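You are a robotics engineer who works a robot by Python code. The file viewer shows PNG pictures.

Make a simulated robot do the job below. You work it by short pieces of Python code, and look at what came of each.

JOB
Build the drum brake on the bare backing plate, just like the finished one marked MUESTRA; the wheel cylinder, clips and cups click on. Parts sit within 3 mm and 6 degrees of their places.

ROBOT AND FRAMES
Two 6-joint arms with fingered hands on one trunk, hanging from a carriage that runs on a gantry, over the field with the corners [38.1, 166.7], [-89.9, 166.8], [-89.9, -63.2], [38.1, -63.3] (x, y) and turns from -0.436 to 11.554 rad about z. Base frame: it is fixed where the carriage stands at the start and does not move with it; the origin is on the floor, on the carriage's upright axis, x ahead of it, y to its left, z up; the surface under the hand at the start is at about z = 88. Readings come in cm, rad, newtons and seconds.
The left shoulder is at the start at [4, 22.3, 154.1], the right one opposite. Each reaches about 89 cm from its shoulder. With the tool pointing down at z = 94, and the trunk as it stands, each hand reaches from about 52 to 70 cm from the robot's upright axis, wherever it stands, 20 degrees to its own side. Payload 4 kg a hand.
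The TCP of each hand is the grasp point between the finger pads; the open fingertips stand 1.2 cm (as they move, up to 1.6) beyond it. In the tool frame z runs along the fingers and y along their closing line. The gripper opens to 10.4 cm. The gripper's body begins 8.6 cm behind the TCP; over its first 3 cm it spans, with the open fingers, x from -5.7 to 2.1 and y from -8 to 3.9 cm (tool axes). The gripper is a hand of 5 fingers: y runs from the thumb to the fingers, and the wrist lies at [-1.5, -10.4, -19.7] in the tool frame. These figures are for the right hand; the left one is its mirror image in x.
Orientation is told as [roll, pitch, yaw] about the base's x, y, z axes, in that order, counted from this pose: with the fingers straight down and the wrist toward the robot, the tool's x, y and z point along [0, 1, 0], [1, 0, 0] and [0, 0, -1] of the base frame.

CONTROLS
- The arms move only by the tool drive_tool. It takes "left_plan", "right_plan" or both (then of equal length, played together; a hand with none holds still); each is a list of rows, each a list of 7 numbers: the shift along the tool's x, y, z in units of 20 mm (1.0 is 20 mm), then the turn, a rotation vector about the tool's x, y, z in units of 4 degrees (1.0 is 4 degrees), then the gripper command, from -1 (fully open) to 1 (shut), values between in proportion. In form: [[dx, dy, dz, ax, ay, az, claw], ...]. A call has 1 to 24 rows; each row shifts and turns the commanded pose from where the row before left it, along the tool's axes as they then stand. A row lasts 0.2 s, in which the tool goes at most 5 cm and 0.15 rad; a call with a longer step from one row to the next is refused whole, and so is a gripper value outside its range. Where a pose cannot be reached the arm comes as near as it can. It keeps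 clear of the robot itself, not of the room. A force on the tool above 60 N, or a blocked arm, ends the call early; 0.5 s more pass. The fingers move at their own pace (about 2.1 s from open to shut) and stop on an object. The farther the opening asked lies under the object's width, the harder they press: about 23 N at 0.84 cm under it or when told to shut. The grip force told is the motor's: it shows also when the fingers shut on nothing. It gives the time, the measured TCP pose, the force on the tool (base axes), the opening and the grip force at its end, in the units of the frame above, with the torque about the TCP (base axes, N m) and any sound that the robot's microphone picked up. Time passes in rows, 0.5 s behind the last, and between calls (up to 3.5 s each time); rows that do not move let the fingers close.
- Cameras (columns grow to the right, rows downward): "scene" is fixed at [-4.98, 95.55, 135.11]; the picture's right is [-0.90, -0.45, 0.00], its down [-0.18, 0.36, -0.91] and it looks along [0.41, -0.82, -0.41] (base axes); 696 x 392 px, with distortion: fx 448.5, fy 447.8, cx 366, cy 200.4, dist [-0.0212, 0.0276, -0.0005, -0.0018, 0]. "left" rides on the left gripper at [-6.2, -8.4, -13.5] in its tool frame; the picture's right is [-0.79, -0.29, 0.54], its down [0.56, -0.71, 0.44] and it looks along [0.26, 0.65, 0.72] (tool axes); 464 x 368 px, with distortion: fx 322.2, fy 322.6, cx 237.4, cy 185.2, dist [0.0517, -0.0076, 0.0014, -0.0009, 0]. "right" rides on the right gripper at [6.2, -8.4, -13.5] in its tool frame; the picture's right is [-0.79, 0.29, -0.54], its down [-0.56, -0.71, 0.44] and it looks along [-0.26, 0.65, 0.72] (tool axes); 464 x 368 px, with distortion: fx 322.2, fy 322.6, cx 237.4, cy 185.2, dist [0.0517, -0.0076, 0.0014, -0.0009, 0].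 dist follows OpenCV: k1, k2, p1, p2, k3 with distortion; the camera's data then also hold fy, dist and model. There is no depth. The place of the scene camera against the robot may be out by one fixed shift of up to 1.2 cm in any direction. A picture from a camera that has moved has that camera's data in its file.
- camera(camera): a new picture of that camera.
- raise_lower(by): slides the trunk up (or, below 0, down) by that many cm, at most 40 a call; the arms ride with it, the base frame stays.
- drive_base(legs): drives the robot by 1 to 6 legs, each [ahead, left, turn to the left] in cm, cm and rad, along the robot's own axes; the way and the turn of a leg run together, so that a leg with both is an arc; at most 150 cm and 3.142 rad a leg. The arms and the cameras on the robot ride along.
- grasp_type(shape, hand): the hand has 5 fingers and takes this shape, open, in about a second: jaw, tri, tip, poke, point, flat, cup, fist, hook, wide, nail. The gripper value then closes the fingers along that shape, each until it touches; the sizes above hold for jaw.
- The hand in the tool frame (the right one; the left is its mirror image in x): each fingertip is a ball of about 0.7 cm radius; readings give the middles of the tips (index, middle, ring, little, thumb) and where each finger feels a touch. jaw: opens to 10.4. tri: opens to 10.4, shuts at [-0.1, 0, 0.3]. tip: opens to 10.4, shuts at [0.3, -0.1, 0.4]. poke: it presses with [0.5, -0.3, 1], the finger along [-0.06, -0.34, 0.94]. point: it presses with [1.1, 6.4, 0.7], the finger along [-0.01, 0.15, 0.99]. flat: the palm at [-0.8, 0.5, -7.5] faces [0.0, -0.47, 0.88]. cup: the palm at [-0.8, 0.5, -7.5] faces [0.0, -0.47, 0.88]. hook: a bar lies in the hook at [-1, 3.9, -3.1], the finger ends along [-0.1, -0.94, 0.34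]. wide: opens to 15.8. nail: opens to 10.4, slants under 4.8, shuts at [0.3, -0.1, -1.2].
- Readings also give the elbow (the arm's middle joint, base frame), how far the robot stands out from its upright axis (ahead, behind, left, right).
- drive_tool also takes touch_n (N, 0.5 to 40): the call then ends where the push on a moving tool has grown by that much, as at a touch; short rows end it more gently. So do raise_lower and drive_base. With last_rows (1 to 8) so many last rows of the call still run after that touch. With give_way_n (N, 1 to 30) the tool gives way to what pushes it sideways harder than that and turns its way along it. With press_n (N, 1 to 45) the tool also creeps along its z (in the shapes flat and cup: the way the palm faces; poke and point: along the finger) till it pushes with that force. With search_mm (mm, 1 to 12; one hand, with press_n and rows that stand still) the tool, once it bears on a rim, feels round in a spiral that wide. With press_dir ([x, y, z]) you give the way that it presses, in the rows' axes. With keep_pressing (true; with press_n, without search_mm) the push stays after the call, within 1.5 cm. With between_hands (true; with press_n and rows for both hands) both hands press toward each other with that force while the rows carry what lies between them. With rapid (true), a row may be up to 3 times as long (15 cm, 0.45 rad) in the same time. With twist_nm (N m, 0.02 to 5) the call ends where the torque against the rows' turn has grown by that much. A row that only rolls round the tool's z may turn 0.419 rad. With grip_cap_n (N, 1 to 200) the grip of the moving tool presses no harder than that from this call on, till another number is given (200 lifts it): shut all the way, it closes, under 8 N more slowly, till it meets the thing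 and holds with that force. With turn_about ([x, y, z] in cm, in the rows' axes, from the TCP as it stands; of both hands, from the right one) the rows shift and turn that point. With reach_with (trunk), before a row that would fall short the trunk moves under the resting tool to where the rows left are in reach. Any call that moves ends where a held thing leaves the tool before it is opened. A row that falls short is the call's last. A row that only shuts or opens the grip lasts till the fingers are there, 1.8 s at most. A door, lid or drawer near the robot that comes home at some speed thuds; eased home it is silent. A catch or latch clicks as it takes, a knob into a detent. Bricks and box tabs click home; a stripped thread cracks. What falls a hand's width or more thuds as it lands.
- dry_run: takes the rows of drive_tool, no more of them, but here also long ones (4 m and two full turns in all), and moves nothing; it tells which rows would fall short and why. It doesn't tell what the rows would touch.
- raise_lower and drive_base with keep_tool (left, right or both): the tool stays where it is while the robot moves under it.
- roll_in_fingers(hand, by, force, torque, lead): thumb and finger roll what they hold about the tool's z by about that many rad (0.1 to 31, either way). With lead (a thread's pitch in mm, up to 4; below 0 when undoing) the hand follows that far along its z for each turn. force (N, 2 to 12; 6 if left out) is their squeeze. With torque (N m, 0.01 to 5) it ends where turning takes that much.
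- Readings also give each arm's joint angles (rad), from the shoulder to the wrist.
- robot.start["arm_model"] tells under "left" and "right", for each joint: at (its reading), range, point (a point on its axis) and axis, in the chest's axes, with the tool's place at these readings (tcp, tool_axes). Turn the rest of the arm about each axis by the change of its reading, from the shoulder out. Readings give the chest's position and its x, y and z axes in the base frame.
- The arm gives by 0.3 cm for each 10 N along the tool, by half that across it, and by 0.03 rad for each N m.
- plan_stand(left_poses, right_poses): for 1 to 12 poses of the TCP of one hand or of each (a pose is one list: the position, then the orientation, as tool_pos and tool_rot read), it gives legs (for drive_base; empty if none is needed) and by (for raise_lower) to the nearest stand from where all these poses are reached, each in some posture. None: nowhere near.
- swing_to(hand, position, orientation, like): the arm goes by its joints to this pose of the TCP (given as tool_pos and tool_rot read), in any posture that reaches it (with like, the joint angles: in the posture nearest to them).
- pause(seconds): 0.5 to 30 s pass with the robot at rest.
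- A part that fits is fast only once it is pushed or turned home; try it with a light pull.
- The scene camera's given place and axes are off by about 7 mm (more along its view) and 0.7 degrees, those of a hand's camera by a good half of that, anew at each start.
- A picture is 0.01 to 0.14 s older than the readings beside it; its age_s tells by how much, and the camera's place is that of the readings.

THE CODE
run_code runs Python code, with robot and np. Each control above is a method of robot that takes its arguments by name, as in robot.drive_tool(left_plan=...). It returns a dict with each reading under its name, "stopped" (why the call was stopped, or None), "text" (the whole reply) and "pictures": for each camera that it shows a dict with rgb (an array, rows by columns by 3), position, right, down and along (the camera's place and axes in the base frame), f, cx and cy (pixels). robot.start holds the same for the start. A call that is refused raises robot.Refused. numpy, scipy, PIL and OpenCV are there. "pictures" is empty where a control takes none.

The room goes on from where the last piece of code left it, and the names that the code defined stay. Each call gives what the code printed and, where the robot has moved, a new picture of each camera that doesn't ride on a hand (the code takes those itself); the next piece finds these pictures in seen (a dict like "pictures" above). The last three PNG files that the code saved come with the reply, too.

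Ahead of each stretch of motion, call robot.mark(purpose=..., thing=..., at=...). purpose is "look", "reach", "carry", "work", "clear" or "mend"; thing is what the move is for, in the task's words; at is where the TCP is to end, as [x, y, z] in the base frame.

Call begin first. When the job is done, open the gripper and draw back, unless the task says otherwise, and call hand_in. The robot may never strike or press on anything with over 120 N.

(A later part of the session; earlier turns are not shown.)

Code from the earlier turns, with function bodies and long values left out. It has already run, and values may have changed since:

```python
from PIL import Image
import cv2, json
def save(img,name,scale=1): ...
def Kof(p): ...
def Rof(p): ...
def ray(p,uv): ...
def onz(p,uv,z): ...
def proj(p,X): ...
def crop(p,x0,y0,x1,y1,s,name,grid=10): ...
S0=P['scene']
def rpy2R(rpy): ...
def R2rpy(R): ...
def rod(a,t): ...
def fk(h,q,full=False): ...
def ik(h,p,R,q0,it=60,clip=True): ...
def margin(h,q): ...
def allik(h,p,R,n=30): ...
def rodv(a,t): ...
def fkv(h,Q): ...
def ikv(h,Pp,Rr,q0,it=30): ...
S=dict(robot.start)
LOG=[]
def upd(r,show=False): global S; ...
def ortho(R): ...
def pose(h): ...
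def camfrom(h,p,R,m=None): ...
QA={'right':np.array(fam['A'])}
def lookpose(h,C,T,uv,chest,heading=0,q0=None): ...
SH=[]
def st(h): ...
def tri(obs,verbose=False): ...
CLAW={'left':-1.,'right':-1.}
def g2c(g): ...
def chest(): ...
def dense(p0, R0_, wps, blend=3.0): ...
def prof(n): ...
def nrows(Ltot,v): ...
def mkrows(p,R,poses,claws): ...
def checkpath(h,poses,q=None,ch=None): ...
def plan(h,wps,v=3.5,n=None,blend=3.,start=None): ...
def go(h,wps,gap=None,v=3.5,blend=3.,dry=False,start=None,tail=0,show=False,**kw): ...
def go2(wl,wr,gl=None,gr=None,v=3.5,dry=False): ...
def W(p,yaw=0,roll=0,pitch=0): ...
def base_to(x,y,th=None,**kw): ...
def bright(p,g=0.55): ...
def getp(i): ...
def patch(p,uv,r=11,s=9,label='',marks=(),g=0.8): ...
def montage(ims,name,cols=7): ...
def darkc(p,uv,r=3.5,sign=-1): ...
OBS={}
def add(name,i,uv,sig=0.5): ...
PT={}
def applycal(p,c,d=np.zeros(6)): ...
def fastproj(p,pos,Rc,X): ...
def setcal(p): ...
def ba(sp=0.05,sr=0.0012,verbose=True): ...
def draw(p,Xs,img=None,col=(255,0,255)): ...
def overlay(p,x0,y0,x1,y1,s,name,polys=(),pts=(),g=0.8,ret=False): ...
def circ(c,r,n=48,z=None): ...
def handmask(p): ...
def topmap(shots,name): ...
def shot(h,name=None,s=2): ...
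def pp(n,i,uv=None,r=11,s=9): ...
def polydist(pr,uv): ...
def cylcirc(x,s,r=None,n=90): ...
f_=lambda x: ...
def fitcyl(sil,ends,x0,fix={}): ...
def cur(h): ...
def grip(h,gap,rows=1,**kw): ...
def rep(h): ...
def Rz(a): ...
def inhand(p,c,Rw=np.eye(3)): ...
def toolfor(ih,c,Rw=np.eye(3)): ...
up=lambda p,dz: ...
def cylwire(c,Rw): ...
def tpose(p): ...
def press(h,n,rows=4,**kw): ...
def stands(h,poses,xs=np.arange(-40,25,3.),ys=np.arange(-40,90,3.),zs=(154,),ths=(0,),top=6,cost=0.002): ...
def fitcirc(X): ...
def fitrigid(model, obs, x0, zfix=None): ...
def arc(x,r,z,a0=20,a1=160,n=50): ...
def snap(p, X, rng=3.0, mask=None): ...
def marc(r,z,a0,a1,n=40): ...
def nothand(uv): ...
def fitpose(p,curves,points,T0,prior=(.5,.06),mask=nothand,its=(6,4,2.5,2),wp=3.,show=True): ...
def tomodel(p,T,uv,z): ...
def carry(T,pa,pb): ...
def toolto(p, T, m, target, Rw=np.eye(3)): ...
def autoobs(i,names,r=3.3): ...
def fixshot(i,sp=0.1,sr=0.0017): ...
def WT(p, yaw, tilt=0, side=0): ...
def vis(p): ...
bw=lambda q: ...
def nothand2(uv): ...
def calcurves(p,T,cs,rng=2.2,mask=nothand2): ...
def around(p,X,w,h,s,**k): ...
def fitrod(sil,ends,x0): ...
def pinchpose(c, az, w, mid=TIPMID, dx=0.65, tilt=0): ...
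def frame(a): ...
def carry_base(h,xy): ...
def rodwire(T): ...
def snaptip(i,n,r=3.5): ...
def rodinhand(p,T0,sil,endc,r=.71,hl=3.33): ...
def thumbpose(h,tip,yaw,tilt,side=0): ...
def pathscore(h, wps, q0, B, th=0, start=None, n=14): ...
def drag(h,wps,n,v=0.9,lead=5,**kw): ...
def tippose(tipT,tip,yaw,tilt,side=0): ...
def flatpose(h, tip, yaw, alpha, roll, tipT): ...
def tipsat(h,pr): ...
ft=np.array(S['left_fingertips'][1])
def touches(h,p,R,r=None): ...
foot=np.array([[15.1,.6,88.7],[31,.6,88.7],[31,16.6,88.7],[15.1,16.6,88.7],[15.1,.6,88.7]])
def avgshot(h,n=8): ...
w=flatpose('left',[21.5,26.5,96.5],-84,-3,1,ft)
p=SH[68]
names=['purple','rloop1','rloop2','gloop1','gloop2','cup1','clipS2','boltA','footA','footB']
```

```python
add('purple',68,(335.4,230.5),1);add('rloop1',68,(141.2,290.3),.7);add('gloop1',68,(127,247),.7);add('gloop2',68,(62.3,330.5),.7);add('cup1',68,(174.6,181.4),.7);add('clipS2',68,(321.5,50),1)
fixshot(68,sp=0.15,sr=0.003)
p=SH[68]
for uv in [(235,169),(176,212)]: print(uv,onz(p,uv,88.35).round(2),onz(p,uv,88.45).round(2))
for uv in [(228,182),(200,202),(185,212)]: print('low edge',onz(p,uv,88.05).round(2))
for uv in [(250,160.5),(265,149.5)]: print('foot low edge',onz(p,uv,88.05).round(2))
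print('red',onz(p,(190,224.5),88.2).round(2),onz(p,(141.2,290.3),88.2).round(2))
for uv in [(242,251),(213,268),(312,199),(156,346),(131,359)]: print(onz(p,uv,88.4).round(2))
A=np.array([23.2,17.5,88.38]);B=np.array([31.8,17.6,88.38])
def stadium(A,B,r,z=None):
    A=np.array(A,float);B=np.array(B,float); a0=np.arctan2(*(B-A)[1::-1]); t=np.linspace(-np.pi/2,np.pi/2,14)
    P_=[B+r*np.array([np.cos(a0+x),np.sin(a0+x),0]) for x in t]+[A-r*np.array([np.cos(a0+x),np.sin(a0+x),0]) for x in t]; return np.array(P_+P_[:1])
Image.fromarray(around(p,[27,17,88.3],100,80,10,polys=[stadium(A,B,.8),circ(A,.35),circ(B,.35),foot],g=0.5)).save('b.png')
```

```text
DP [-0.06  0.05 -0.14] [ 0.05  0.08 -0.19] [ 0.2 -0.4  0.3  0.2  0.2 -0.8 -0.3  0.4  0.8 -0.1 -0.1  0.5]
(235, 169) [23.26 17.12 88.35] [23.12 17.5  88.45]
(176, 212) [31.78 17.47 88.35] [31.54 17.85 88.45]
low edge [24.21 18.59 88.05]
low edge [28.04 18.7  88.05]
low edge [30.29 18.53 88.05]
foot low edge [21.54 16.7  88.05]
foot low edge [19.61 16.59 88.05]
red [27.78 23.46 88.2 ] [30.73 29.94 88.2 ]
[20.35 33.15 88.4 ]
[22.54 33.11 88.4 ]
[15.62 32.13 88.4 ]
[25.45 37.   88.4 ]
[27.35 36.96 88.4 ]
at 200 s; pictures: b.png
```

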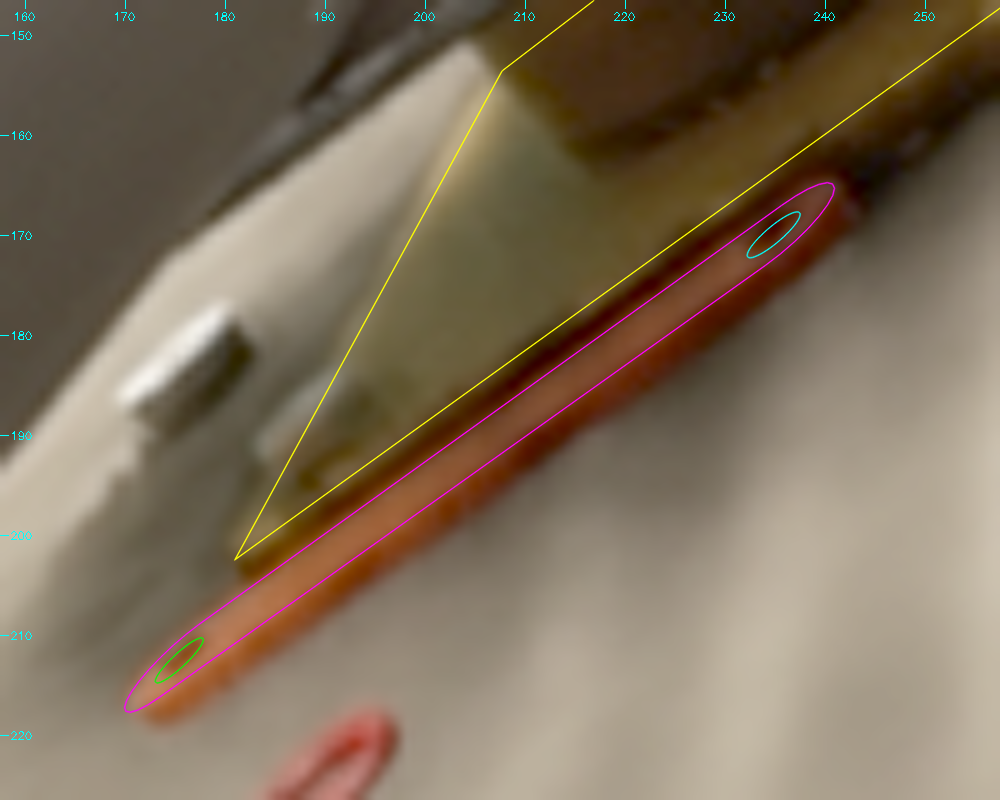

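```python
H=np.array([23.05,17.65])
w=[flatpose('left',[21.3,25.2,90.1],-90,3,2,ft),flatpose('left',[22.3,21,89.7],-90,3,2,ft),flatpose('left',[H[0],H[1],89.45],-90,3,2,ft)]
robot.mark(purpose='mend',thing='lever',at=flatpose('left',[H[0],H[1],88.9],-90,3,2,ft)[0].round(1).tolist())
r=go('left',w,v=2.0,blend=1.5); rep('left')
p,R=pose('left'); tip=p+R@ft; print(tip)
r=go('left',[flatpose('left',[H[0],H[1],88.6],-90,3,2,ft)],v=0.3,touch_n=2.5)
rep('left'); p,R=pose('left'); print([(p+R@np.array(t)).round(2).tolist() for t in S['left_fingertips']]); print(touches('left',p,R))
```

```text
left pos [22.2, 26.04, 83.2] rot [0.039, -0.44, -1.586] F [0.1, -0.6, -0.4] T [0.02, 0.02, 0.04] gap 0.01 grip 0.0 t 202.2
{"left joints allow a turn about the tool's z of": [1.222, -2.269]}
[23.00256403 17.33850465 89.44327395]
left pos [22.36, 26.57, 82.47] rot [0.036, -0.436, -1.583] F [0.3, -0.9, 2.1] T [-0.11, -0.04, 0.0] gap 0.01 grip 0.1 t 204.1
{'left_touch': [None, [0.92, 10.36, -1.73], None, None, None], "left joints allow a turn about the tool's z of": [1.047, -2.443]}
[[20.66, 18.78, 89.0], [23.17, 17.73, 88.94], [25.66, 18.82, 88.84], [27.99, 21.36, 88.72], [18.22, 23.4, 89.03]]
[None, [23.11, 17.91, 88.44], None, None, None]
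at 204 s; pictures: scene
```

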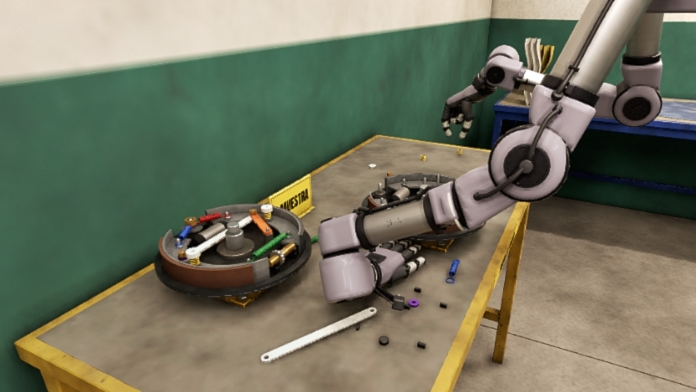

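```python
p,R=pose('left'); t0=p+R@ft; print(t0)
w=[flatpose('left',[t0[0]-1.5,t0[1]+3.7,t0[2]],-90,7,1.5,ft)]
robot.mark(purpose='work',thing='lever',at=flatpose('left',[17.8,30.3,88.8],-90,12,-3,ft)[0].round(1).tolist())
r=drag('left',w,3.0,v=0.45,lead=1)
p,R=pose('left'); print([(p+R@np.array(t)).round(2).tolist() for t in S['left_fingertips']]); print(touches('left',p,R))
p=avgshot('scene',4); overlay(p,360,220,460,290,9,'a.png',g=0.5)
```

```text
[23.1941856  17.84479065 88.67592106]
left pos [20.89, 30.63, 83.08] rot [0.03, -0.372, -1.584] F [1.2, -0.5, 2.4] T [-0.21, 0.01, 0.08] gap 0.01 grip 0.0 t 207.4
{'left_touch': [None, [0.98, 10.32, -1.26], None, None, None], "left joints allow a turn about the tool's z of": [1.222, -4.712]}
[[19.19, 22.44, 89.11], [21.71, 21.49, 88.63], [24.19, 22.47, 88.92], [26.54, 25.01, 88.96], [16.77, 27.06, 89.44]]
[None, [21.71, 21.47, 88.03], None, None, None]
shot 69 scene
at 207 s; pictures: scene, a.png
```

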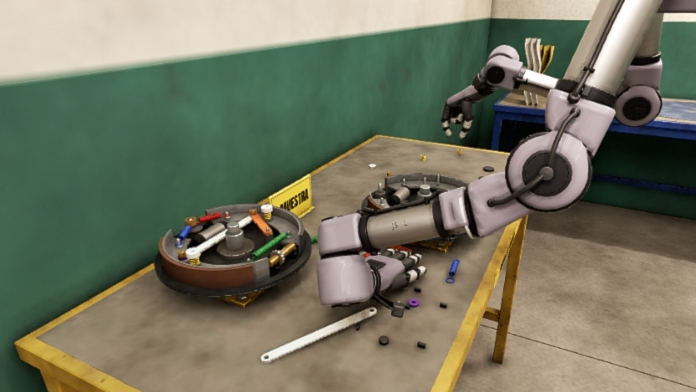

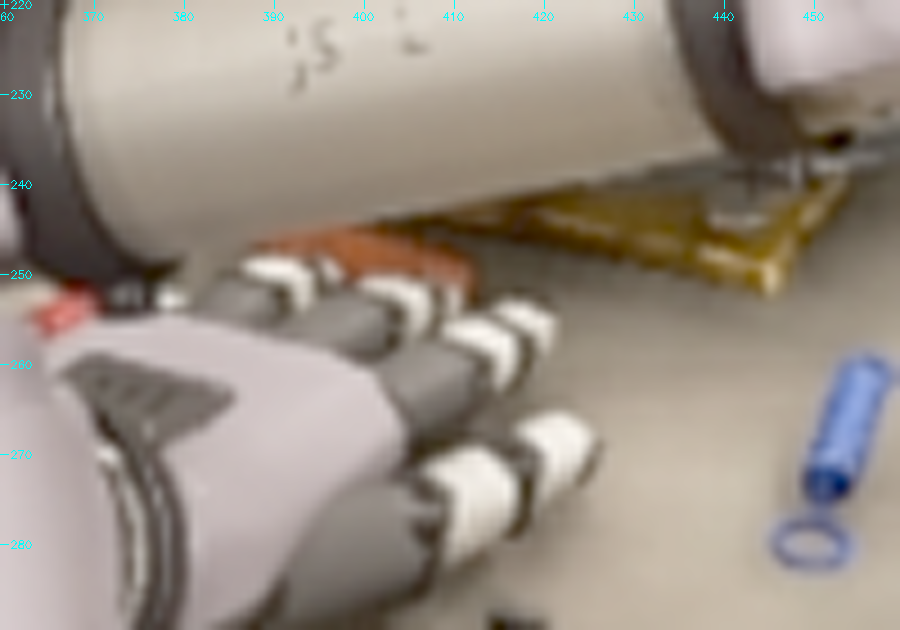

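```python
print({n:sorted(OBS[n]) for n in ['oval','m_anchor','anchor','washer','clipS2','clipA','cup1','cup2','clipS1','m_clipL','m_clipR','m_lev']})
def best(X,k=4,hs=('left','right'),maxi=999):
    out=[]
    for p in SH:
        if p['h'] not in hs or p['i']>maxi: continue
        c=(np.array(X)-p['position'])@Rof(p).T
        if c[2]<3: continue
        u=proj(p,X)
        if 10<u[0]<454 and 10<u[1]<358 and np.hypot(c[0],c[1])/c[2]<1.0: out.append((round(np.linalg.norm(c),1),p['i'],p['h'],u.round(0).tolist()))
    return sorted(out)[:k]
print(best(PT['oval'],10)); print(best(PT['m_anchor'],10))
```

```text
Traceback (most recent call last):
  File "code112", line 1, in <module>
    print({n:sorted(OBS[n]) for n in ['oval','m_anchor','anchor','washer','clipS2','clipA','cup1','cup2','clipS1','m_clipL','m_clipR','m_lev']})
             ~~~~~~^^^^^^^^
TypeError: '<' not supported between instances of 'str' and 'int'
at 207 s; pictures: none, as the robot has not moved
```

```python
print({n:list(OBS[n]) for n in ['oval','m_anchor','anchor','washer','clipS2','clipA','cup1','cup2','clipS1','m_clipL','m_clipR','m_lev']})
def best(X,k=4,hs=('left','right'),maxi=999):
    out=[]
    for p in SH:
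        if p['h'] not in hs or p['i']>maxi: continue
        c=(np.array(X)-p['position'])@Rof(p).T
        if c[2]<3: continue
        u=proj(p,X)
        if 10<u[0]<454 and 10<u[1]<358 and np.hypot(c[0],c[1])/c[2]<1.0: out.append((round(float(np.linalg.norm(c)),1),p['i'],p['h'],u.round(0).tolist()))
    return sorted(out)[:k]
print(best(PT['oval'],10)); print(best(PT['m_anchor'],10))
b=best(PT['oval'],4); Image.fromarray(np.vstack([np.hstack([around(SH[i],PT['oval'],170,130,3,polys=[circ(PT['oval'],2)]) for _,i,_,_ in b[j:j+2]]) for j in (0,2)])).save('a.png')
b=best(PT['m_anchor'],4); Image.fromarray(np.vstack([np.hstack([around(SH[i],PT['m_anchor']-[2,0,1],150,120,4) for _,i,_,_ in b[j:j+2]]) for j in (0,2)])).save('b.png')
```

```text
{'oval': [1, 6, 'S', 48], 'm_anchor': [0, 2, 'S', 17], 'anchor': [6, 'S', 13, 17, 20, 25, 36], 'washer': [1, 3, 4, 6, 'S', 10, 11, 12, 29, 30, 31, 33, 34], 'clipS2': [6, 'S', 48, 68], 'clipA': [25, 6], 'cup1': [17, 18, 20, 25, 68], 'cup2': [1, 3, 4, 6, 'S', 25, 33, 40], 'clipS1': [1, 3, 4, 'S', 25, 29, 30, 32, 33, 40], 'm_clipL': [0, 'S'], 'm_clipR': [0, 'S', 17], 'm_lev': [0, 'S', 5, 9]}
[(30.9, 11, 'right', [341.0, 186.0]), (30.9, 12, 'right', [341.0, 187.0]), (32.3, 6, 'right', [52.0, 283.0]), (36.4, 10, 'right', [280.0, 223.0]), (37.4, 31, 'right', [332.0, 182.0]), (39.8, 30, 'right', [306.0, 197.0]), (41.3, 38, 'right', [446.0, 331.0]), (41.4, 37, 'right', [446.0, 332.0]), (42.3, 29, 'right', [284.0, 211.0]), (44.7, 1, 'right', [120.0, 355.0])]
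[(24.7, 2, 'left', [356.0, 245.0]), (43.5, 0, 'left', [281.0, 130.0]), (44.2, 5, 'left', [153.0, 216.0]), (62.4, 16, 'right', [409.0, 157.0]), (67.1, 9, 'left', [107.0, 109.0]), (74.4, 8, 'right', [367.0, 94.0]), (88.7, 6, 'right', [335.0, 25.0]), (89.4, 25, 'right', [301.0, 125.0])]
at 207 s; pictures: a.png, b.png
```

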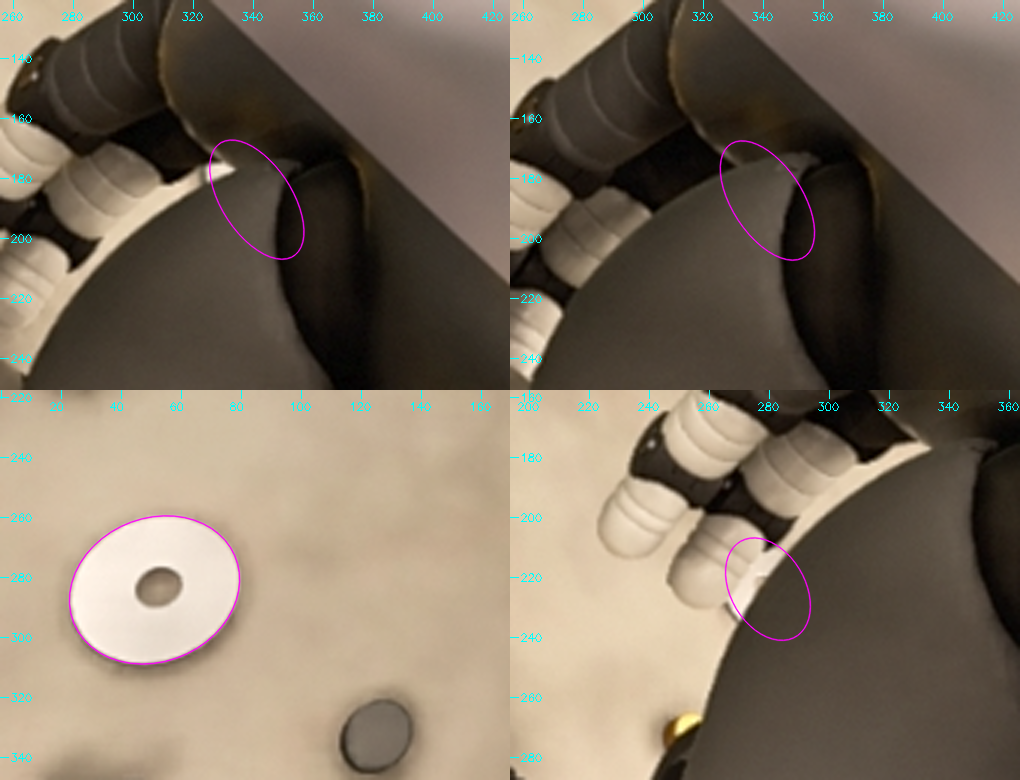

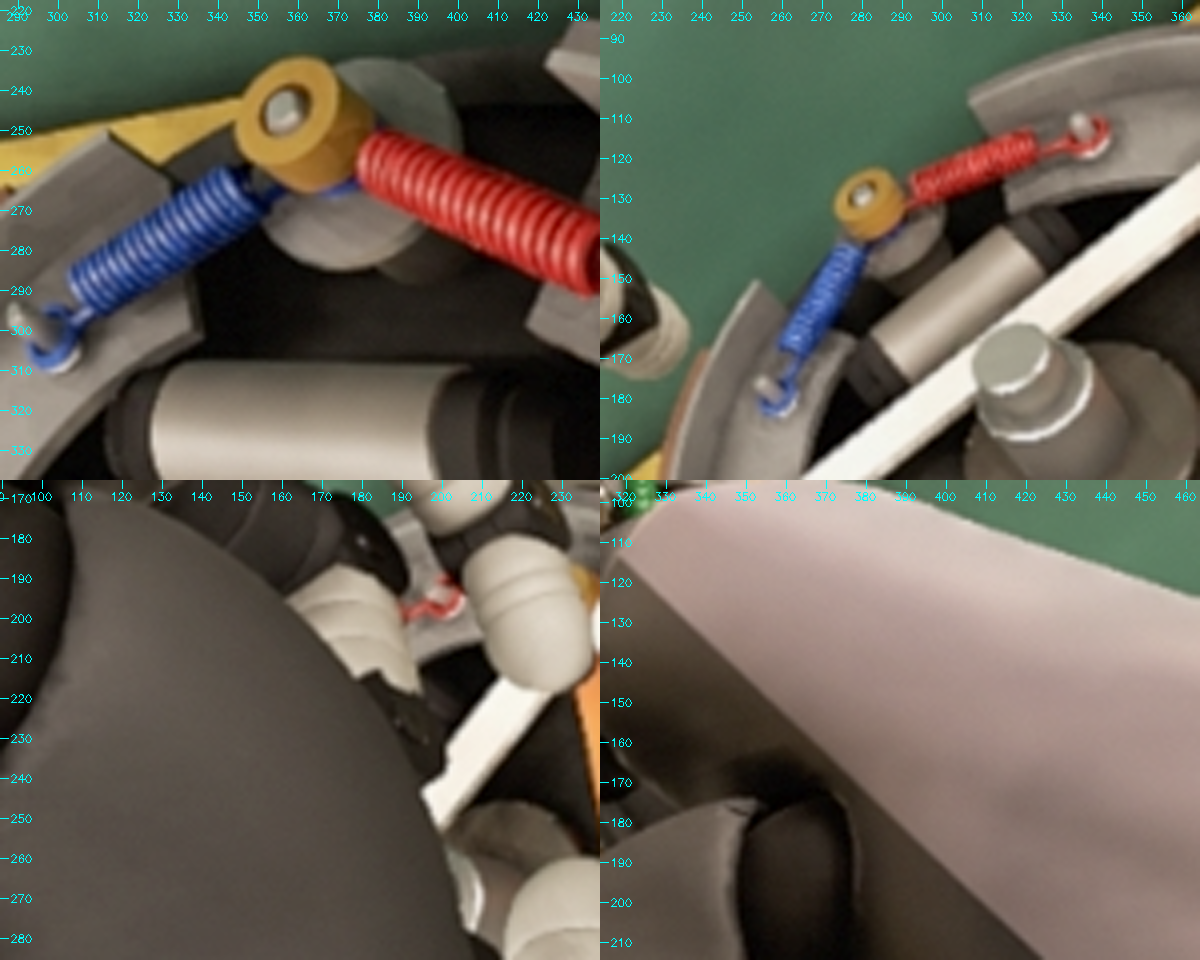

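```python
print(QA); print(S['left_joint angles'],S['right_joint angles'])
for l in LOG:
    if l.get('right_shape')=='nail' or l.get('left_shape')=='nail':
        h='right' if l.get('right_shape')=='nail' else 'left'
        print(h,l['time_s'],l[h+'_finger_gap'],l[h+'_fingertips'])
print([(p['i'],p['h'],p.get('t')) for p in SH[38:56]])
print(SH[50].keys())
```

```text
{'right': array([ 0.2,  0. ,  0. ,  1.4,  0.3, -1.1, -0.5]), 'left': array([ 0.2,  0. ,  0. ,  1.4,  0.3, -1.1, -0.5])}
[0.129, 0.274, 0.0, 1.044, 1.304, -1.484, -1.993] [-0.246, 0.176, 0.0, 2.079, -0.019, -1.229, 0.456]
left 11.9 9.91 [[-1.05, 5.63, 0.29], [0.97, -0.32, -4.29], [2.62, -0.84, -5.08], [4.18, -0.97, -5.66], [-0.07, -6.01, 0.22]]
right 12.8 9.91 [[1.08, 5.72, 0.32], [-1.0, -0.29, -4.28], [-2.5, -0.77, -5.1], [-4.23, -0.97, -5.76], [0.0, -5.85, 0.26]]
right 14.5 9.91 [[1.08, 5.72, 0.32], [-1.02, -0.44, -4.7], [-2.56, -0.67, -5.49], [-4.2, -0.97, -6.17], [-0.07, -6.03, 0.21]]
right 17.5 2.46 [[0.82, 1.74, -1.2], [-1.02, -0.44, -4.7], [-2.56, -0.67, -5.49], [-4.27, -1.02, -6.11], [0.16, -2.0, -1.33]]
right 19.2 2.46 [[0.82, 1.74, -1.2], [-1.02, -0.44, -4.7], [-2.56, -0.67, -5.49], [-4.27, -1.02, -6.11], [0.16, -2.0, -1.33]]
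right 23.3 2.46 [[0.82, 1.74, -1.2], [-1.02, -0.44, -4.7], [-2.56, -0.67, -5.49], [-4.27, -1.02, -6.11], [0.16, -2.0, -1.33]]
right 25.3 2.46 [[0.82, 1.74, -1.2], [-1.02, -0.44, -4.7], [-2.56, -0.67, -5.49], [-4.27, -1.02, -6.11], [0.16, -2.0, -1.33]]
left 26.2 2.48 [[-0.83, 1.81, -1.27], [0.98, -0.4, -4.75], [2.54, -0.87, -5.58], [4.17, -1.04, -6.11], [-0.07, -2.0, -1.33]]
left 30.8 2.48 [[-0.83, 1.81, -1.27], [0.98, -0.4, -4.75], [2.54, -0.87, -5.58], [4.17, -1.04, -6.11], [-0.07, -2.0, -1.33]]
left 32.4 2.48 [[-0.83, 1.81, -1.27], [0.98, -0.4, -4.75], [2.54, -0.87, -5.58], [4.17, -1.04, -6.11], [-0.07, -2.0, -1.33]]
left 35.0 2.48 [[-0.83, 1.81, -1.27], [0.98, -0.4, -4.75], [2.54, -0.87, -5.58], [4.17, -1.04, -6.11], [-0.07, -2.0, -1.33]]
left 38.8 2.48 [[-0.83, 1.81, -1.27], [0.98, -0.4, -4.75], [2.54, -0.87, -5.58], [4.17, -1.04, -6.11], [-0.07, -2.0, -1.33]]
left 41.2 2.48 [[-0.83, 1.81, -1.27], [0.98, -0.4, -4.75], [2.54, -0.87, -5.58], [4.17, -1.04, -6.11], [-0.07, -2.0, -1.33]]
left 43.6 2.48 [[-0.83, 1.81, -1.27], [0.98, -0.4, -4.75], [2.54, -0.87, -5.58], [4.17, -1.04, -6.11], [-0.07, -2.0, -1.33]]
left 44.6 2.48 [[-0.83, 1.81, -1.27], [0.98, -0.4, -4.75], [2.54, -0.87, -5.58], [4.17, -1.04, -6.11], [-0.07, -2.0, -1.33]]
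left 46.1 2.48 [[-0.83, 1.81, -1.27], [0.98, -0.4, -4.75], [2.54, -0.87, -5.58], [4.17, -1.04, -6.11], [-0.07, -2.0, -1.33]]
left 47.6 2.48 [[-0.83, 1.81, -1.27], [0.98, -0.4, -4.75], [2.54, -0.87, -5.58], [4.17, -1.04, -6.11], [-0.07, -2.0, -1.33]]
left 50.8 2.48 [[-0.83, 1.81, -1.27], [0.98, -0.4, -4.75], [2.54, -0.87, -5.58], [4.17, -1.04, -6.11], [-0.07, -2.0, -1.33]]
left 53.0 2.48 [[-0.83, 1.81, -1.27], [0.98, -0.4, -4.75], [2.54, -0.87, -5.58], [4.17, -1.04, -6.11], [-0.07, -2.0, -1.33]]
left 55.8 2.48 [[-0.83, 1.81, -1.27], [0.98, -0.4, -4.75], [2.54, -0.87, -5.58], [4.17, -1.04, -6.11], [-0.07, -2.0, -1.33]]
left 57.5 2.48 [[-0.83, 1.81, -1.27], [0.98, -0.4, -4.75], [2.54, -0.87, -5.58], [4.17, -1.04, -6.11], [-0.07, -2.0, -1.33]]
left 59.6 2.48 [[-0.83, 1.81, -1.27], [0.98, -0.4, -4.75], [2.54, -0.87, -5.58], [4.17, -1.04, -6.11], [-0.07, -2.0, -1.33]]
left 62.2 2.48 [[-0.83, 1.81, -1.27], [0.98, -0.4, -4.75], [2.54, -0.87, -5.58], [4.17, -1.04, -6.11], [-0.07, -2.0, -1.33]]
left 64.9 2.48 [[-0.83, 1.81, -1.27], [0.98, -0.4, -4.75], [2.54, -0.87, -5.58], [4.17, -1.04, -6.11], [-0.07, -2.0, -1.33]]
left 66.3 2.48 [[-0.83, 1.81, -1.27], [0.98, -0.4, -4.75], [2.54, -0.87, -5.58], [4.17, -1.04, -6.11], [-0.07, -2.0, -1.33]]
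left 68.2 2.48 [[-0.83, 1.81, -1.27], [0.98, -0.4, -4.75], [2.54, -0.87, -5.58], [4.17, -1.04, -6.11], [-0.07, -2.0, -1.33]]
left 71.4 2.48 [[-0.83, 1.81, -1.27], [0.98, -0.4, -4.75], [2.54, -0.87, -5.58], [4.17, -1.04, -6.11], [-0.07, -2.0, -1.33]]
left 71.8 2.48 [[-0.83, 1.81, -1.27], [0.98, -0.4, -4.75], [2.54, -0.87, -5.58], [4.17, -1.04, -6.11], [-0.07, -2.0, -1.33]]
left 74.6 2.48 [[-0.83, 1.81, -1.27], [0.98, -0.4, -4.75], [2.54, -0.87, -5.58], [4.17, -1.04, -6.11], [-0.07, -2.0, -1.33]]
left 76.6 2.48 [[-0.83, 1.81, -1.27], [0.98, -0.4, -4.75], [2.54, -0.87, -5.58], [4.17, -1.04, -6.11], [-0.07, -2.0, -1.33]]
left 80.0 2.48 [[-0.83, 1.81, -1.27], [0.98, -0.4, -4.75], [2.54, -0.87, -5.58], [4.17, -1.04, -6.11], [-0.07, -2.0, -1.33]]
left 83.9 2.48 [[-0.83, 1.81, -1.27], [0.98, -0.4, -4.75], [2.54, -0.87, -5.58], [4.17, -1.04, -6.11], [-0.07, -2.0, -1.33]]
left 85.6 2.48 [[-0.83, 1.81, -1.27], [0.98, -0.4, -4.75], [2.54, -0.87, -5.58], [4.17, -1.04, -6.11], [-0.07, -2.0, -1.33]]
left 87.3 2.48 [[-0.83, 1.81, -1.27], [0.98, -0.4, -4.75], [2.54, -0.87, -5.58], [4.17, -1.04, -6.11], [-0.07, -2.0, -1.33]]
left 92.3 2.48 [[-0.83, 1.81, -1.27], [0.98, -0.4, -4.75], [2.54, -0.87, -5.58], [4.17, -1.04, -6.11], [-0.07, -2.0, -1.33]]
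left 95.5 2.48 [[-0.83, 1.81, -1.27], [0.98, -0.4, -4.75], [2.54, -0.87, -5.58], [4.17, -1.04, -6.11], [-0.07, -2.0, -1.33]]
left 97.2 2.48 [[-0.83, 1.81, -1.27], [0.98, -0.4, -4.75], [2.54, -0.87, -5.58], [4.17, -1.04, -6.11], [-0.07, -2.0, -1.33]]
left 100.6 2.48 [[-0.83, 1.81, -1.27], [0.98, -0.4, -4.75], [2.54, -0.87, -5.58], [4.17, -1.04, -6.11], [-0.07, -2.0, -1.33]]
left 100.9 2.48 [[-0.83, 1.81, -1.27], [0.98, -0.4, -4.75], [2.54, -0.87, -5.58], [4.17, -1.04, -6.11], [-0.07, -2.0, -1.33]]
left 104.0 2.48 [[-0.83, 1.81, -1.27], [0.98, -0.4, -4.75], [2.54, -0.87, -5.58], [4.17, -1.04, -6.11], [-0.07, -2.0, -1.33]]
left 105.2 2.48 [[-0.83, 1.81, -1.27], [0.98, -0.4, -4.75], [2.54, -0.87, -5.58], [4.17, -1.04, -6.11], [-0.07, -2.0, -1.33]]
left 106.1 2.48 [[-0.83, 1.81, -1.27], [0.98, -0.4, -4.75], [2.54, -0.87, -5.58], [4.17, -1.04, -6.11], [-0.07, -2.0, -1.33]]
left 110.1 2.48 [[-0.83, 1.81, -1.27], [0.98, -0.4, -4.75], [2.54, -0.87, -5.58], [4.17, -1.04, -6.11], [-0.07, -2.0, -1.33]]
left 113.0 2.48 [[-0.83, 1.81, -1.27], [0.98, -0.4, -4.75], [2.54, -0.87, -5.58], [4.17, -1.04, -6.11], [-0.07, -2.0, -1.33]]
left 115.0 2.48 [[-0.83, 1.81, -1.27], [0.98, -0.4, -4.75], [2.54, -0.87, -5.58], [4.17, -1.04, -6.11], [-0.07, -2.0, -1.33]]
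left 116.9 2.48 [[-0.83, 1.81, -1.27], [0.98, -0.4, -4.75], [2.54, -0.87, -5.58], [4.17, -1.04, -6.11], [-0.07, -2.0, -1.33]]
left 118.5 2.48 [[-0.83, 1.81, -1.27], [0.98, -0.4, -4.75], [2.54, -0.87, -5.58], [4.17, -1.04, -6.11], [-0.07, -2.0, -1.33]]
left 121.3 2.48 [[-0.83, 1.81, -1.27], [0.98, -0.4, -4.75], [2.54, -0.87, -5.58], [4.17, -1.04, -6.11], [-0.07, -2.0, -1.33]]
left 122.6 2.48 [[-0.83, 1.81, -1.27], [0.98, -0.4, -4.75], [2.54, -0.87, -5.58], [4.17, -1.04, -6.11], [-0.07, -2.0, -1.33]]
left 124.6 2.48 [[-0.83, 1.81, -1.27], [0.98, -0.4, -4.75], [2.54, -0.87, -5.58], [4.17, -1.04, -6.11], [-0.07, -2.0, -1.33]]
left 125.6 2.48 [[-0.83, 1.81, -1.27], [0.98, -0.4, -4.75], [2.54, -0.87, -5.58], [4.17, -1.04, -6.11], [-0.07, -2.0, -1.33]]
left 127.1 2.48 [[-0.83, 1.81, -1.27], [0.98, -0.4, -4.75], [2.54, -0.87, -5.58], [4.17, -1.04, -6.11], [-0.07, -2.0, -1.33]]
left 128.4 2.48 [[-0.83, 1.81, -1.27], [0.98, -0.4, -4.75], [2.54, -0.87, -5.58], [4.17, -1.04, -6.11], [-0.07, -2.0, -1.33]]
[(38, 'right', None), (39, 'right', None), (40, 'left', None), (41, 'scene', None), (42, 'left', None), (43, 'scene', None), (44, 'left', None), (45, 'scene', None), (46, 'left', None), (47, 'scene', None), (48, 'left', None), (49, 'scene', None), (50, 'left', None), (51, 'left', None), (52, 'scene', None), (53, 'left', None), (54, 'left', None), (55, 'left', None)]
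dict_keys(['position', 'right', 'down', 'along', 'f', 'cx', 'cy', 'fy', 'dist', 'model', 'age_s', 'rgb', 'h', 'tR', 'tp', 'tips', 'rp', 'rr', 'nom', 'i'])
at 207 s; pictures: none, as the robot has not moved
```

```python
def yawmap(h,pos,B,th=0,yaws=np.arange(-200,201,20),tilt=0):
    # follows the yaw continuously from 0 both ways
    H=Rz(th); B=np.atleast_2d(np.array(B,float)); rel=(np.array(pos)-B)@H; out={}
    for ys in (yaws[yaws>=0],yaws[yaws<=0][::-1]):
        Q=np.array(np.broadcast_to(QA[h],(len(B),7)))
        for k,y in enumerate(ys):
            Q,e,mg,sv=ikv(h,rel,H.T@WT([0,0,0],np.radians(y)+th,tilt)[1],Q,25)
            out[int(y)]=np.where(e<3e-3,np.minimum(mg,3*sv),-1)
    return np.array([out[int(y)] for y in yaws]).T
ya=np.arange(-200,201,20)
print('yaw   ',' '.join('%4d'%y for y in ya))
for h,pos,Bs in [('left',[11.6,22.8,88.5],[(-14,8),(-20,-8),(-26,-8),(-20,-20),(-14,-20)]),('left',[32,12,96],[(-14,8),(-20,-8),(-14,-8),(-20,-20),(-14,-20),(-5,-20)]),('right',[33.8,8.8,96],[(-14,8),(-14,16),(-14,25),(-14,35),(-5,30)]),('right',[11.7,-19.3,89],[(-14,8),(-14,16),(-14,25),(-14,35)])]:
    M=yawmap(h,pos,[(x,y,149.15) for x,y in Bs])
    print(h,pos)
    for b,m in zip(Bs,M): print('%-9s'%str(b).replace(' ',''),' '.join('%4.1f'%x if x>0 else '   .' for x in m))
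i=[p['i'] for p in SH if p['h']=='left' and 26<=p['i']<=42]; print(i)
Image.fromarray(np.hstack([cv2.resize(SH[40]['rgb'],None,fx=1.5,fy=1.5),cv2.resize(SH[63]['rgb'],None,fx=1.5,fy=1.5)])).save('a.png')
```

```text
yaw    -200 -180 -160 -140 -120 -100  -80  -60  -40  -20    0   20   40   60   80  100  120  140  160  180  200
left [11.6, 22.8, 88.5]
(-14,8)      .    .    .    .  0.1  0.3  0.3  0.3  0.2  0.1    .    .    .    .    .    .    .    .    .    .    .
(-20,-8)     .    .    .  0.0  0.2  0.4  0.6  0.7  0.7  0.7  0.5  0.4  0.3  0.3  0.2  0.2  0.2  0.1  0.0    .    .
(-26,-8)     .    .  0.0  0.1  0.2  0.4  0.6  0.8  0.7  0.6  0.5  0.4  0.3  0.3  0.2  0.2  0.3  0.2  0.1    .    .
(-20,-20)    .    .  0.0  0.1  0.2  0.4  0.7  0.9  0.8  0.7  0.7  0.7  0.7  0.6  0.5  0.5  0.3  0.2  0.1    .    .
(-14,-20)    .    .    .  0.1  0.3  0.5  0.8  0.7  0.6  0.5  0.5  0.5  0.5  0.6  0.6  0.5  0.3  0.2  0.0    .    .
left [32, 12, 96]
(-14,8)      .    .  0.0  0.1  0.1  0.1  0.1  0.0    .    .    .    .    .    .    .    .    .    .    .    .    .
(-20,-8)     .    .    .  0.1  0.2  0.3  0.4  0.5  0.4  0.3  0.2  0.1  0.1  0.1  0.1  0.1  0.1  0.2    .    .    .
(-14,-8)     .    .    .    .  0.0  0.2  0.4  0.5  0.4  0.3  0.2  0.1  0.0  0.0  0.0  0.0  0.1  0.0    .    .    .
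(-20,-20)    .    .    .    .    .  0.3  0.4  0.6  0.7  0.6  0.5  0.4  0.4  0.3  0.3  0.3  0.3  0.2    .    .    .
(-14,-20)    .    .    .    .  0.0  0.2  0.4  0.6  0.8  0.7  0.6  0.4  0.4  0.3  0.3  0.3  0.2  0.0    .    .    .
(-5,-20)     .    .    .    .  0.0  0.3  0.5  0.6  0.6  0.5  0.5  0.5  0.3  0.3  0.2  0.2  0.1    .    .    .    .
right [33.8, 8.8, 96]
(-14,8)      .    .    .    .    .    .    .    .    .    .    .    .    .    .    .  0.0  0.0  0.0    .    .    .
(-14,16)     .    .    .    .    .    .    .    .    .    .    .    .  0.0  0.1  0.2  0.2  0.2  0.1  0.1  0.0    .
(-14,25)     .    .    .  0.1  0.0    .    .    .    .  0.0  0.1  0.2  0.3  0.4  0.4  0.2  0.1  0.0    .  0.0    .
(-14,35)     .    .  0.0  0.1  0.2  0.2  0.2  0.2  0.2  0.3  0.4  0.5  0.6  0.6  0.4  0.2  0.1    .    .    .    .
(-5,30)      .    .    .    .  0.0    .    .    .    .  0.1  0.2  0.3  0.4  0.5  0.4  0.2    .    .    .    .    .
right [11.7, -19.3, 89]
(-14,8)      .    .    .  0.1  0.1  0.1  0.1  0.1  0.2  0.3  0.4  0.5  0.5  0.6  0.6  0.4  0.2    .    .    .    .
(-14,16)     .    .    .  0.1  0.3  0.3  0.3  0.4  0.5  0.5  0.5  0.5  0.6  0.6  0.8  0.5  0.2  0.0    .    .    .
(-14,25)     .    .  0.0  0.2  0.3  0.5  0.6  0.6  0.5  0.5  0.5  0.5  0.6  0.7  0.8  0.5  0.3  0.1    .    .    .
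(-14,35)     .  0.1  0.2  0.3  0.4  0.6  0.7  0.6  0.5  0.5  0.4  0.4  0.7  0.7  0.6  0.4  0.3  0.2    .    .    .
[40, 42]
at 207 s; pictures: a.png
```

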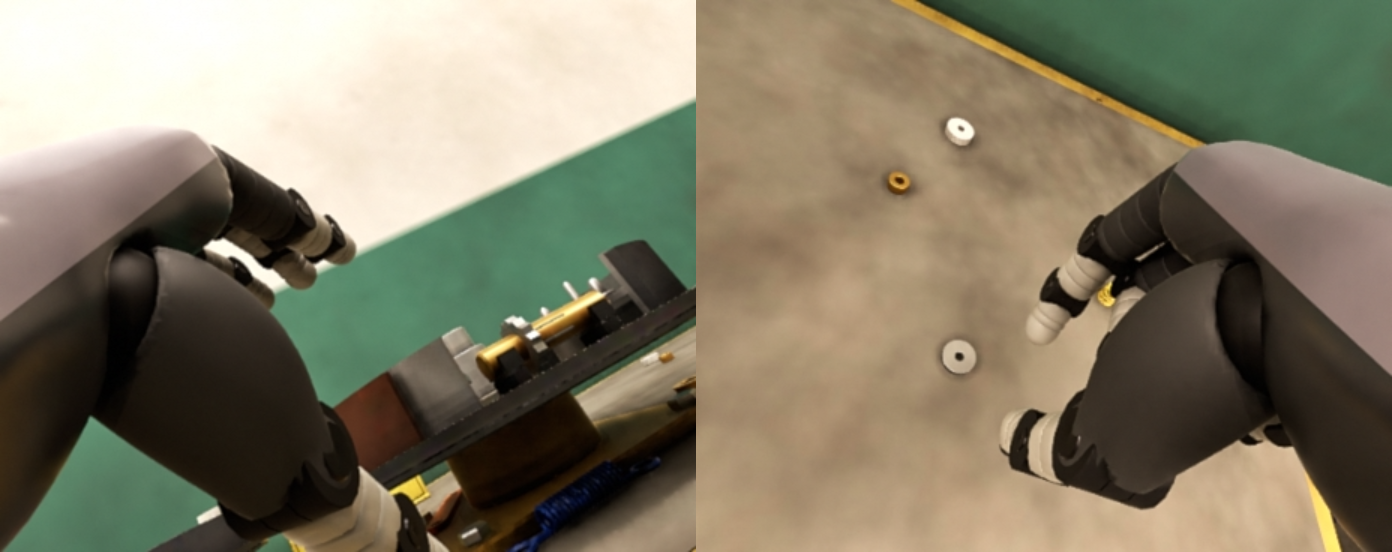

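```python
def posescore(h,pose_,B,th):
    p,R=pose_; H=Rz(th); rel=(p-B)@H; Rr=H.T@R
    # come from yaw 0 in steps so that the posture is the continuous one
    yaw=np.arctan2(Rr[1,1],Rr[0,1]); Q=np.array(np.broadcast_to(QA[h],(len(B),7)))
    for f in (0.,.5,1.):
        Q,e,mg,sv=ikv(h,rel,Rz(-yaw*(1-f))@Rr,Q,14)
    ok=(e<3e-3)&(Q[:,5]<0)&(rel[:,0]>5)&(rel[:,1]*(1 if h=='left' else -1)>-12)
    return np.where(ok,np.minimum(mg,3*sv),-1)
d=np.radians
tasks={'guide':WT([11.7,-19.3,88],d(30)),'anch':WT([33.8,8.8,96],d(30)),'bpick':WT([11.6,22.8,88.5],d(170)),'bplace':WT([32.1,12,96],d(12)),'rpickA':WT([29.3,26.7,88.5],d(139)),'rplaceA':WT([32.1,5.7,96.3],d(-44)),'rpickB':WT([29.3,26.7,88.5],d(-41)),'rplaceB':WT([32.1,5.7,96.3],d(136))}
Bs=np.array([(x,y,149.15) for x in np.arange(-50,6,4.) for y in np.arange(-40,50,4.)])
RES={}
for th in (30,45,60,75,90):
    sc={k:posescore('right',v,Bs,d(th)) for k,v in tasks.items()}; RES[th]=sc
    for grp in (['guide','anch'],['bpick','bplace'],['rpickA','rplaceA'],['rpickB','rplaceB'],['guide','anch','bpick','bplace'],['guide','anch','bpick','bplace','rpickA','rplaceA'],['guide','anch','bpick','bplace','rpickB','rplaceB']):
        m=np.min([sc[k] for k in grp],0); j=m.argmax(); print(th,grp,round(m[j],2),Bs[j,:2])
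```

```text
30 ['guide', 'anch'] 0.58 [-42.   8.]
30 ['bpick', 'bplace'] 0.26 [-38.  16.]
30 ['rpickA', 'rplaceA'] 0.39 [-22.  20.]
30 ['rpickB', 'rplaceB'] 0.28 [-18.  36.]
30 ['guide', 'anch', 'bpick', 'bplace'] 0.26 [-38.  16.]
30 ['guide', 'anch', 'bpick', 'bplace', 'rpickA', 'rplaceA'] -1.0 [-50. -40.]
30 ['guide', 'anch', 'bpick', 'bplace', 'rpickB', 'rplaceB'] 0.11 [-30.  16.]
45 ['guide', 'anch'] 0.6 [-42.  -8.]
45 ['bpick', 'bplace'] 0.3 [-42.  12.]
45 ['rpickA', 'rplaceA'] 0.45 [-26.  16.]
45 ['rpickB', 'rplaceB'] 0.39 [-26.  24.]
45 ['guide', 'anch', 'bpick', 'bplace'] 0.24 [-34.   0.]
45 ['guide', 'anch', 'bpick', 'bplace', 'rpickA', 'rplaceA'] 0.06 [-18.   0.]
45 ['guide', 'anch', 'bpick', 'bplace', 'rpickB', 'rplaceB'] 0.05 [-18.   0.]
60 ['guide', 'anch'] 0.63 [-38. -24.]
60 ['bpick', 'bplace'] 0.38 [-42.  24.]
60 ['rpickA', 'rplaceA'] 0.52 [-30.  16.]
60 ['rpickB', 'rplaceB'] 0.53 [-34.   8.]
60 ['guide', 'anch', 'bpick', 'bplace'] 0.25 [-22. -16.]
60 ['guide', 'anch', 'bpick', 'bplace', 'rpickA', 'rplaceA'] 0.08 [-14. -12.]
60 ['guide', 'anch', 'bpick', 'bplace', 'rpickB', 'rplaceB'] 0.05 [-18.  -8.]
75 ['guide', 'anch'] 0.55 [-34. -36.]
75 ['bpick', 'bplace'] 0.48 [-22. -20.]
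75 ['rpickA', 'rplaceA'] 0.44 [-30.   4.]
75 ['rpickB', 'rplaceB'] 0.51 [-26.  -8.]
75 ['guide', 'anch', 'bpick', 'bplace'] 0.23 [-18. -24.]
75 ['guide', 'anch', 'bpick', 'bplace', 'rpickA', 'rplaceA'] 0.12 [-14. -20.]
75 ['guide', 'anch', 'bpick', 'bplace', 'rpickB', 'rplaceB'] -1.0 [-50. -40.]
90 ['guide', 'anch'] 0.5 [-30. -40.]
90 ['bpick', 'bplace'] 0.58 [-26. -16.]
90 ['rpickA', 'rplaceA'] 0.27 [-26. -12.]
90 ['rpickB', 'rplaceB'] 0.37 [ -6. -20.]
90 ['guide', 'anch', 'bpick', 'bplace'] 0.2 [-22. -28.]
90 ['guide', 'anch', 'bpick', 'bplace', 'rpickA', 'rplaceA'] -1.0 [-50. -40.]
90 ['guide', 'anch', 'bpick', 'bplace', 'rpickB', 'rplaceB'] -1.0 [-50. -40.]
at 207 s; pictures: none, as the robot has not moved
```

```python
def shape(h,s):
    upd(robot.grasp_type(shape=s,hand=h)); CLAW[h]=-1.
NM={'right':np.array([0.47,-0.13,-1.27]),'left':np.array([-0.47,-0.13,-1.27])}
def nailpose(h,c,yaw,tilt=0,side=0,mid=None):
    R=WT([0,0,0],np.radians(yaw),np.radians(tilt),np.radians(side))[1]; return np.array(c,float)-R@(NM[h] if mid is None else mid),R
wl=[flatpose('left',[21.5,22.4,89.5],-90,7,1.5,ft),flatpose('left',[20.8,27.5,91],-90,10,0,ft),flatpose('left',[20.5,30,104],-90,10,0,ft)]
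wr=[nailpose('right',[14,-20.5,98],75),nailpose('right',[11.72,-19.3,91.8],100)]
go2(wl,wr,dry=True)
overlay(SH[6],0,150,260,368,4,'a.png',polys=[circ(PT['oval'],7)])
```

```text
left 21 {'margin': 0.46, 'err': 0.0001, 'dq': 0.05, 'q': array([-0.11,  0.69,  0.  ,  1.69,  1.65, -1.5 , -1.54])}
right 21 {'margin': 0.37, 'err': 0.0, 'dq': 0.14, 'q': array([-0.27,  0.35,  0.  ,  1.85,  0.98, -1.61, -1.64])}
at 207 s; pictures: a.png
```

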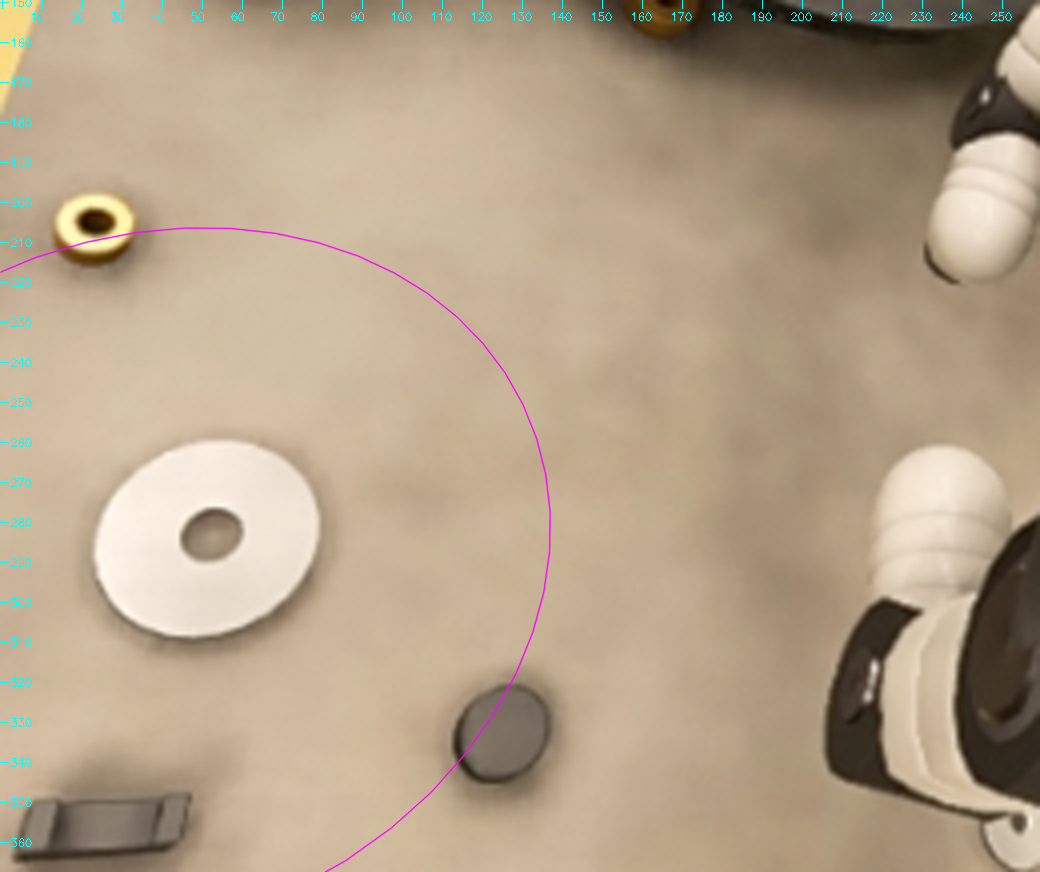

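```python
for uv in [(3,364),(45,362),(47,348),(8,349)]:
    X=onz(SH[6],uv,88.7); v=X[:2]-PT['oval'][:2]; print(X.round(1),np.degrees(np.arctan2(v[1],v[0])).round(0),np.linalg.norm(v).round(1))
for y in (20,110,115): 
    print(y,go('right',[nailpose('right',[14,-20.5,98],y*.7),nailpose('right',[11.72,-19.3,91.8],y),nailpose('right',[11.72,-19.3,88.8],y)],dry=True))
overlay(S0,440,120,560,230,8,'a.png',polys=[circ(PT['oval'],2),circ(PT['oval'],7)])
```

```text
[  9.8 -25.   88.7] -108.0 6.0
[ 12.3 -25.   88.7] -84.0 5.8
[ 12.3 -24.1  88.7] -83.0 4.9
[  9.9 -24.1  88.7] -111.0 5.1
DRY 11 {'margin': 0.32, 'err': 0.0, 'dq': 0.12, 'q': array([-0.59,  0.16,  0.  ,  1.92,  0.41, -0.72, -0.44])}
20 {'margin': 0.32, 'err': 0.0, 'dq': 0.12, 'q': array([-0.59,  0.16,  0.  ,  1.92,  0.41, -0.72, -0.44])}
DRY 23 {'margin': 0.28, 'err': 0.0, 'dq': 0.13, 'q': array([-0.19,  0.27,  0.  ,  1.7 ,  0.88, -1.7 , -1.87])}
110 {'margin': 0.28, 'err': 0.0, 'dq': 0.13, 'q': array([-0.19,  0.27,  0.  ,  1.7 ,  0.88, -1.7 , -1.87])}
DRY 24 {'margin': 0.21, 'err': 0.0, 'dq': 0.13, 'q': array([-0.17,  0.25,  0.  ,  1.68,  0.84, -1.76, -1.94])}
115 {'margin': 0.21, 'err': 0.0, 'dq': 0.13, 'q': array([-0.17,  0.25,  0.  ,  1.68,  0.84, -1.76, -1.94])}
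at 207 s; pictures: a.png
```

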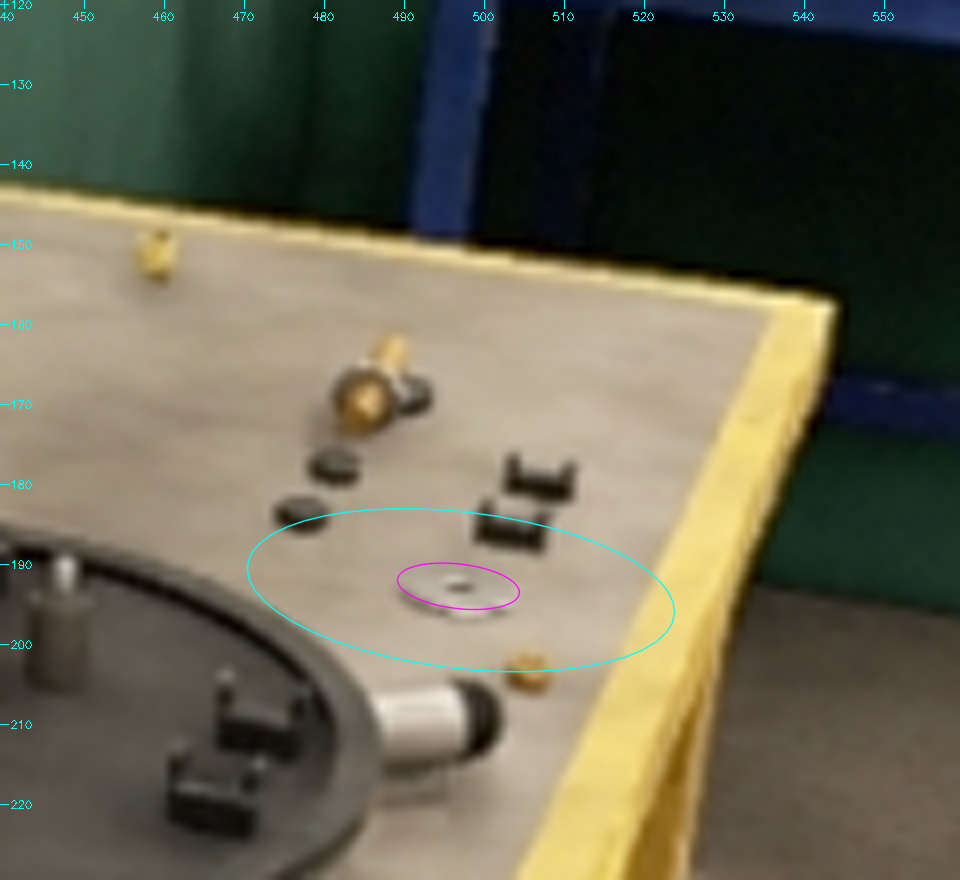

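```python
wr=[nailpose('right',[13,-20,97],18),nailpose('right',[11.72,-19.3,91.6],25)]
robot.mark(purpose='reach',thing='guide plate',at=nailpose('right',[11.72,-19.3,88.8],25)[0].round(1).tolist())
shape('right','nail')
r=go2(wl,wr,gr=4.75); rep('left'); rep('right')
print(S['right_fingertips'])
p=avgshot('right',3); overlay(p,0,0,464,368,2,'a.png',polys=[circ(PT['oval'],2)])
```

```text
left 10 {'margin': 0.47, 'err': 0.0, 'dq': 0.11, 'q': array([-0.11,  0.69,  0.  ,  1.69,  1.65, -1.5 , -1.54])}
right 10 {'margin': 0.34, 'err': 0.0, 'dq': 0.14, 'q': array([-0.62,  0.22,  0.  ,  2.02,  0.46, -0.8 , -0.47])}
left pos [19.52, 39.37, 98.85] rot [0.0, -0.306, -1.566] F [-0.1, 0.3, 0.6] T [-0.02, 0.0, -0.02] gap 0.01 grip 0.1 t 210.8
{"left joints allow a turn about the tool's z of": [0.524, -3.491], "right joints allow a turn about the tool's z of": [0.873, -1.92]}
right pos [12.12, -19.69, 90.23] rot [-0.002, -0.005, 0.433] F [0.3, -0.6, 0.1] T [-0.04, -0.03, 0.01] gap 4.8 grip 0.1 t 210.8
{"left joints allow a turn about the tool's z of": [0.524, -3.491], "right joints allow a turn about the tool's z of": [0.873, -1.92]}
[[0.83, 3.04, -1.2], [-0.98, -0.37, -4.71], [-2.58, -0.65, -5.47], [-4.17, -0.87, -6.24], [0.07, -3.18, -1.26]]
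shot 70 right
at 211 s; pictures: scene, a.png
```

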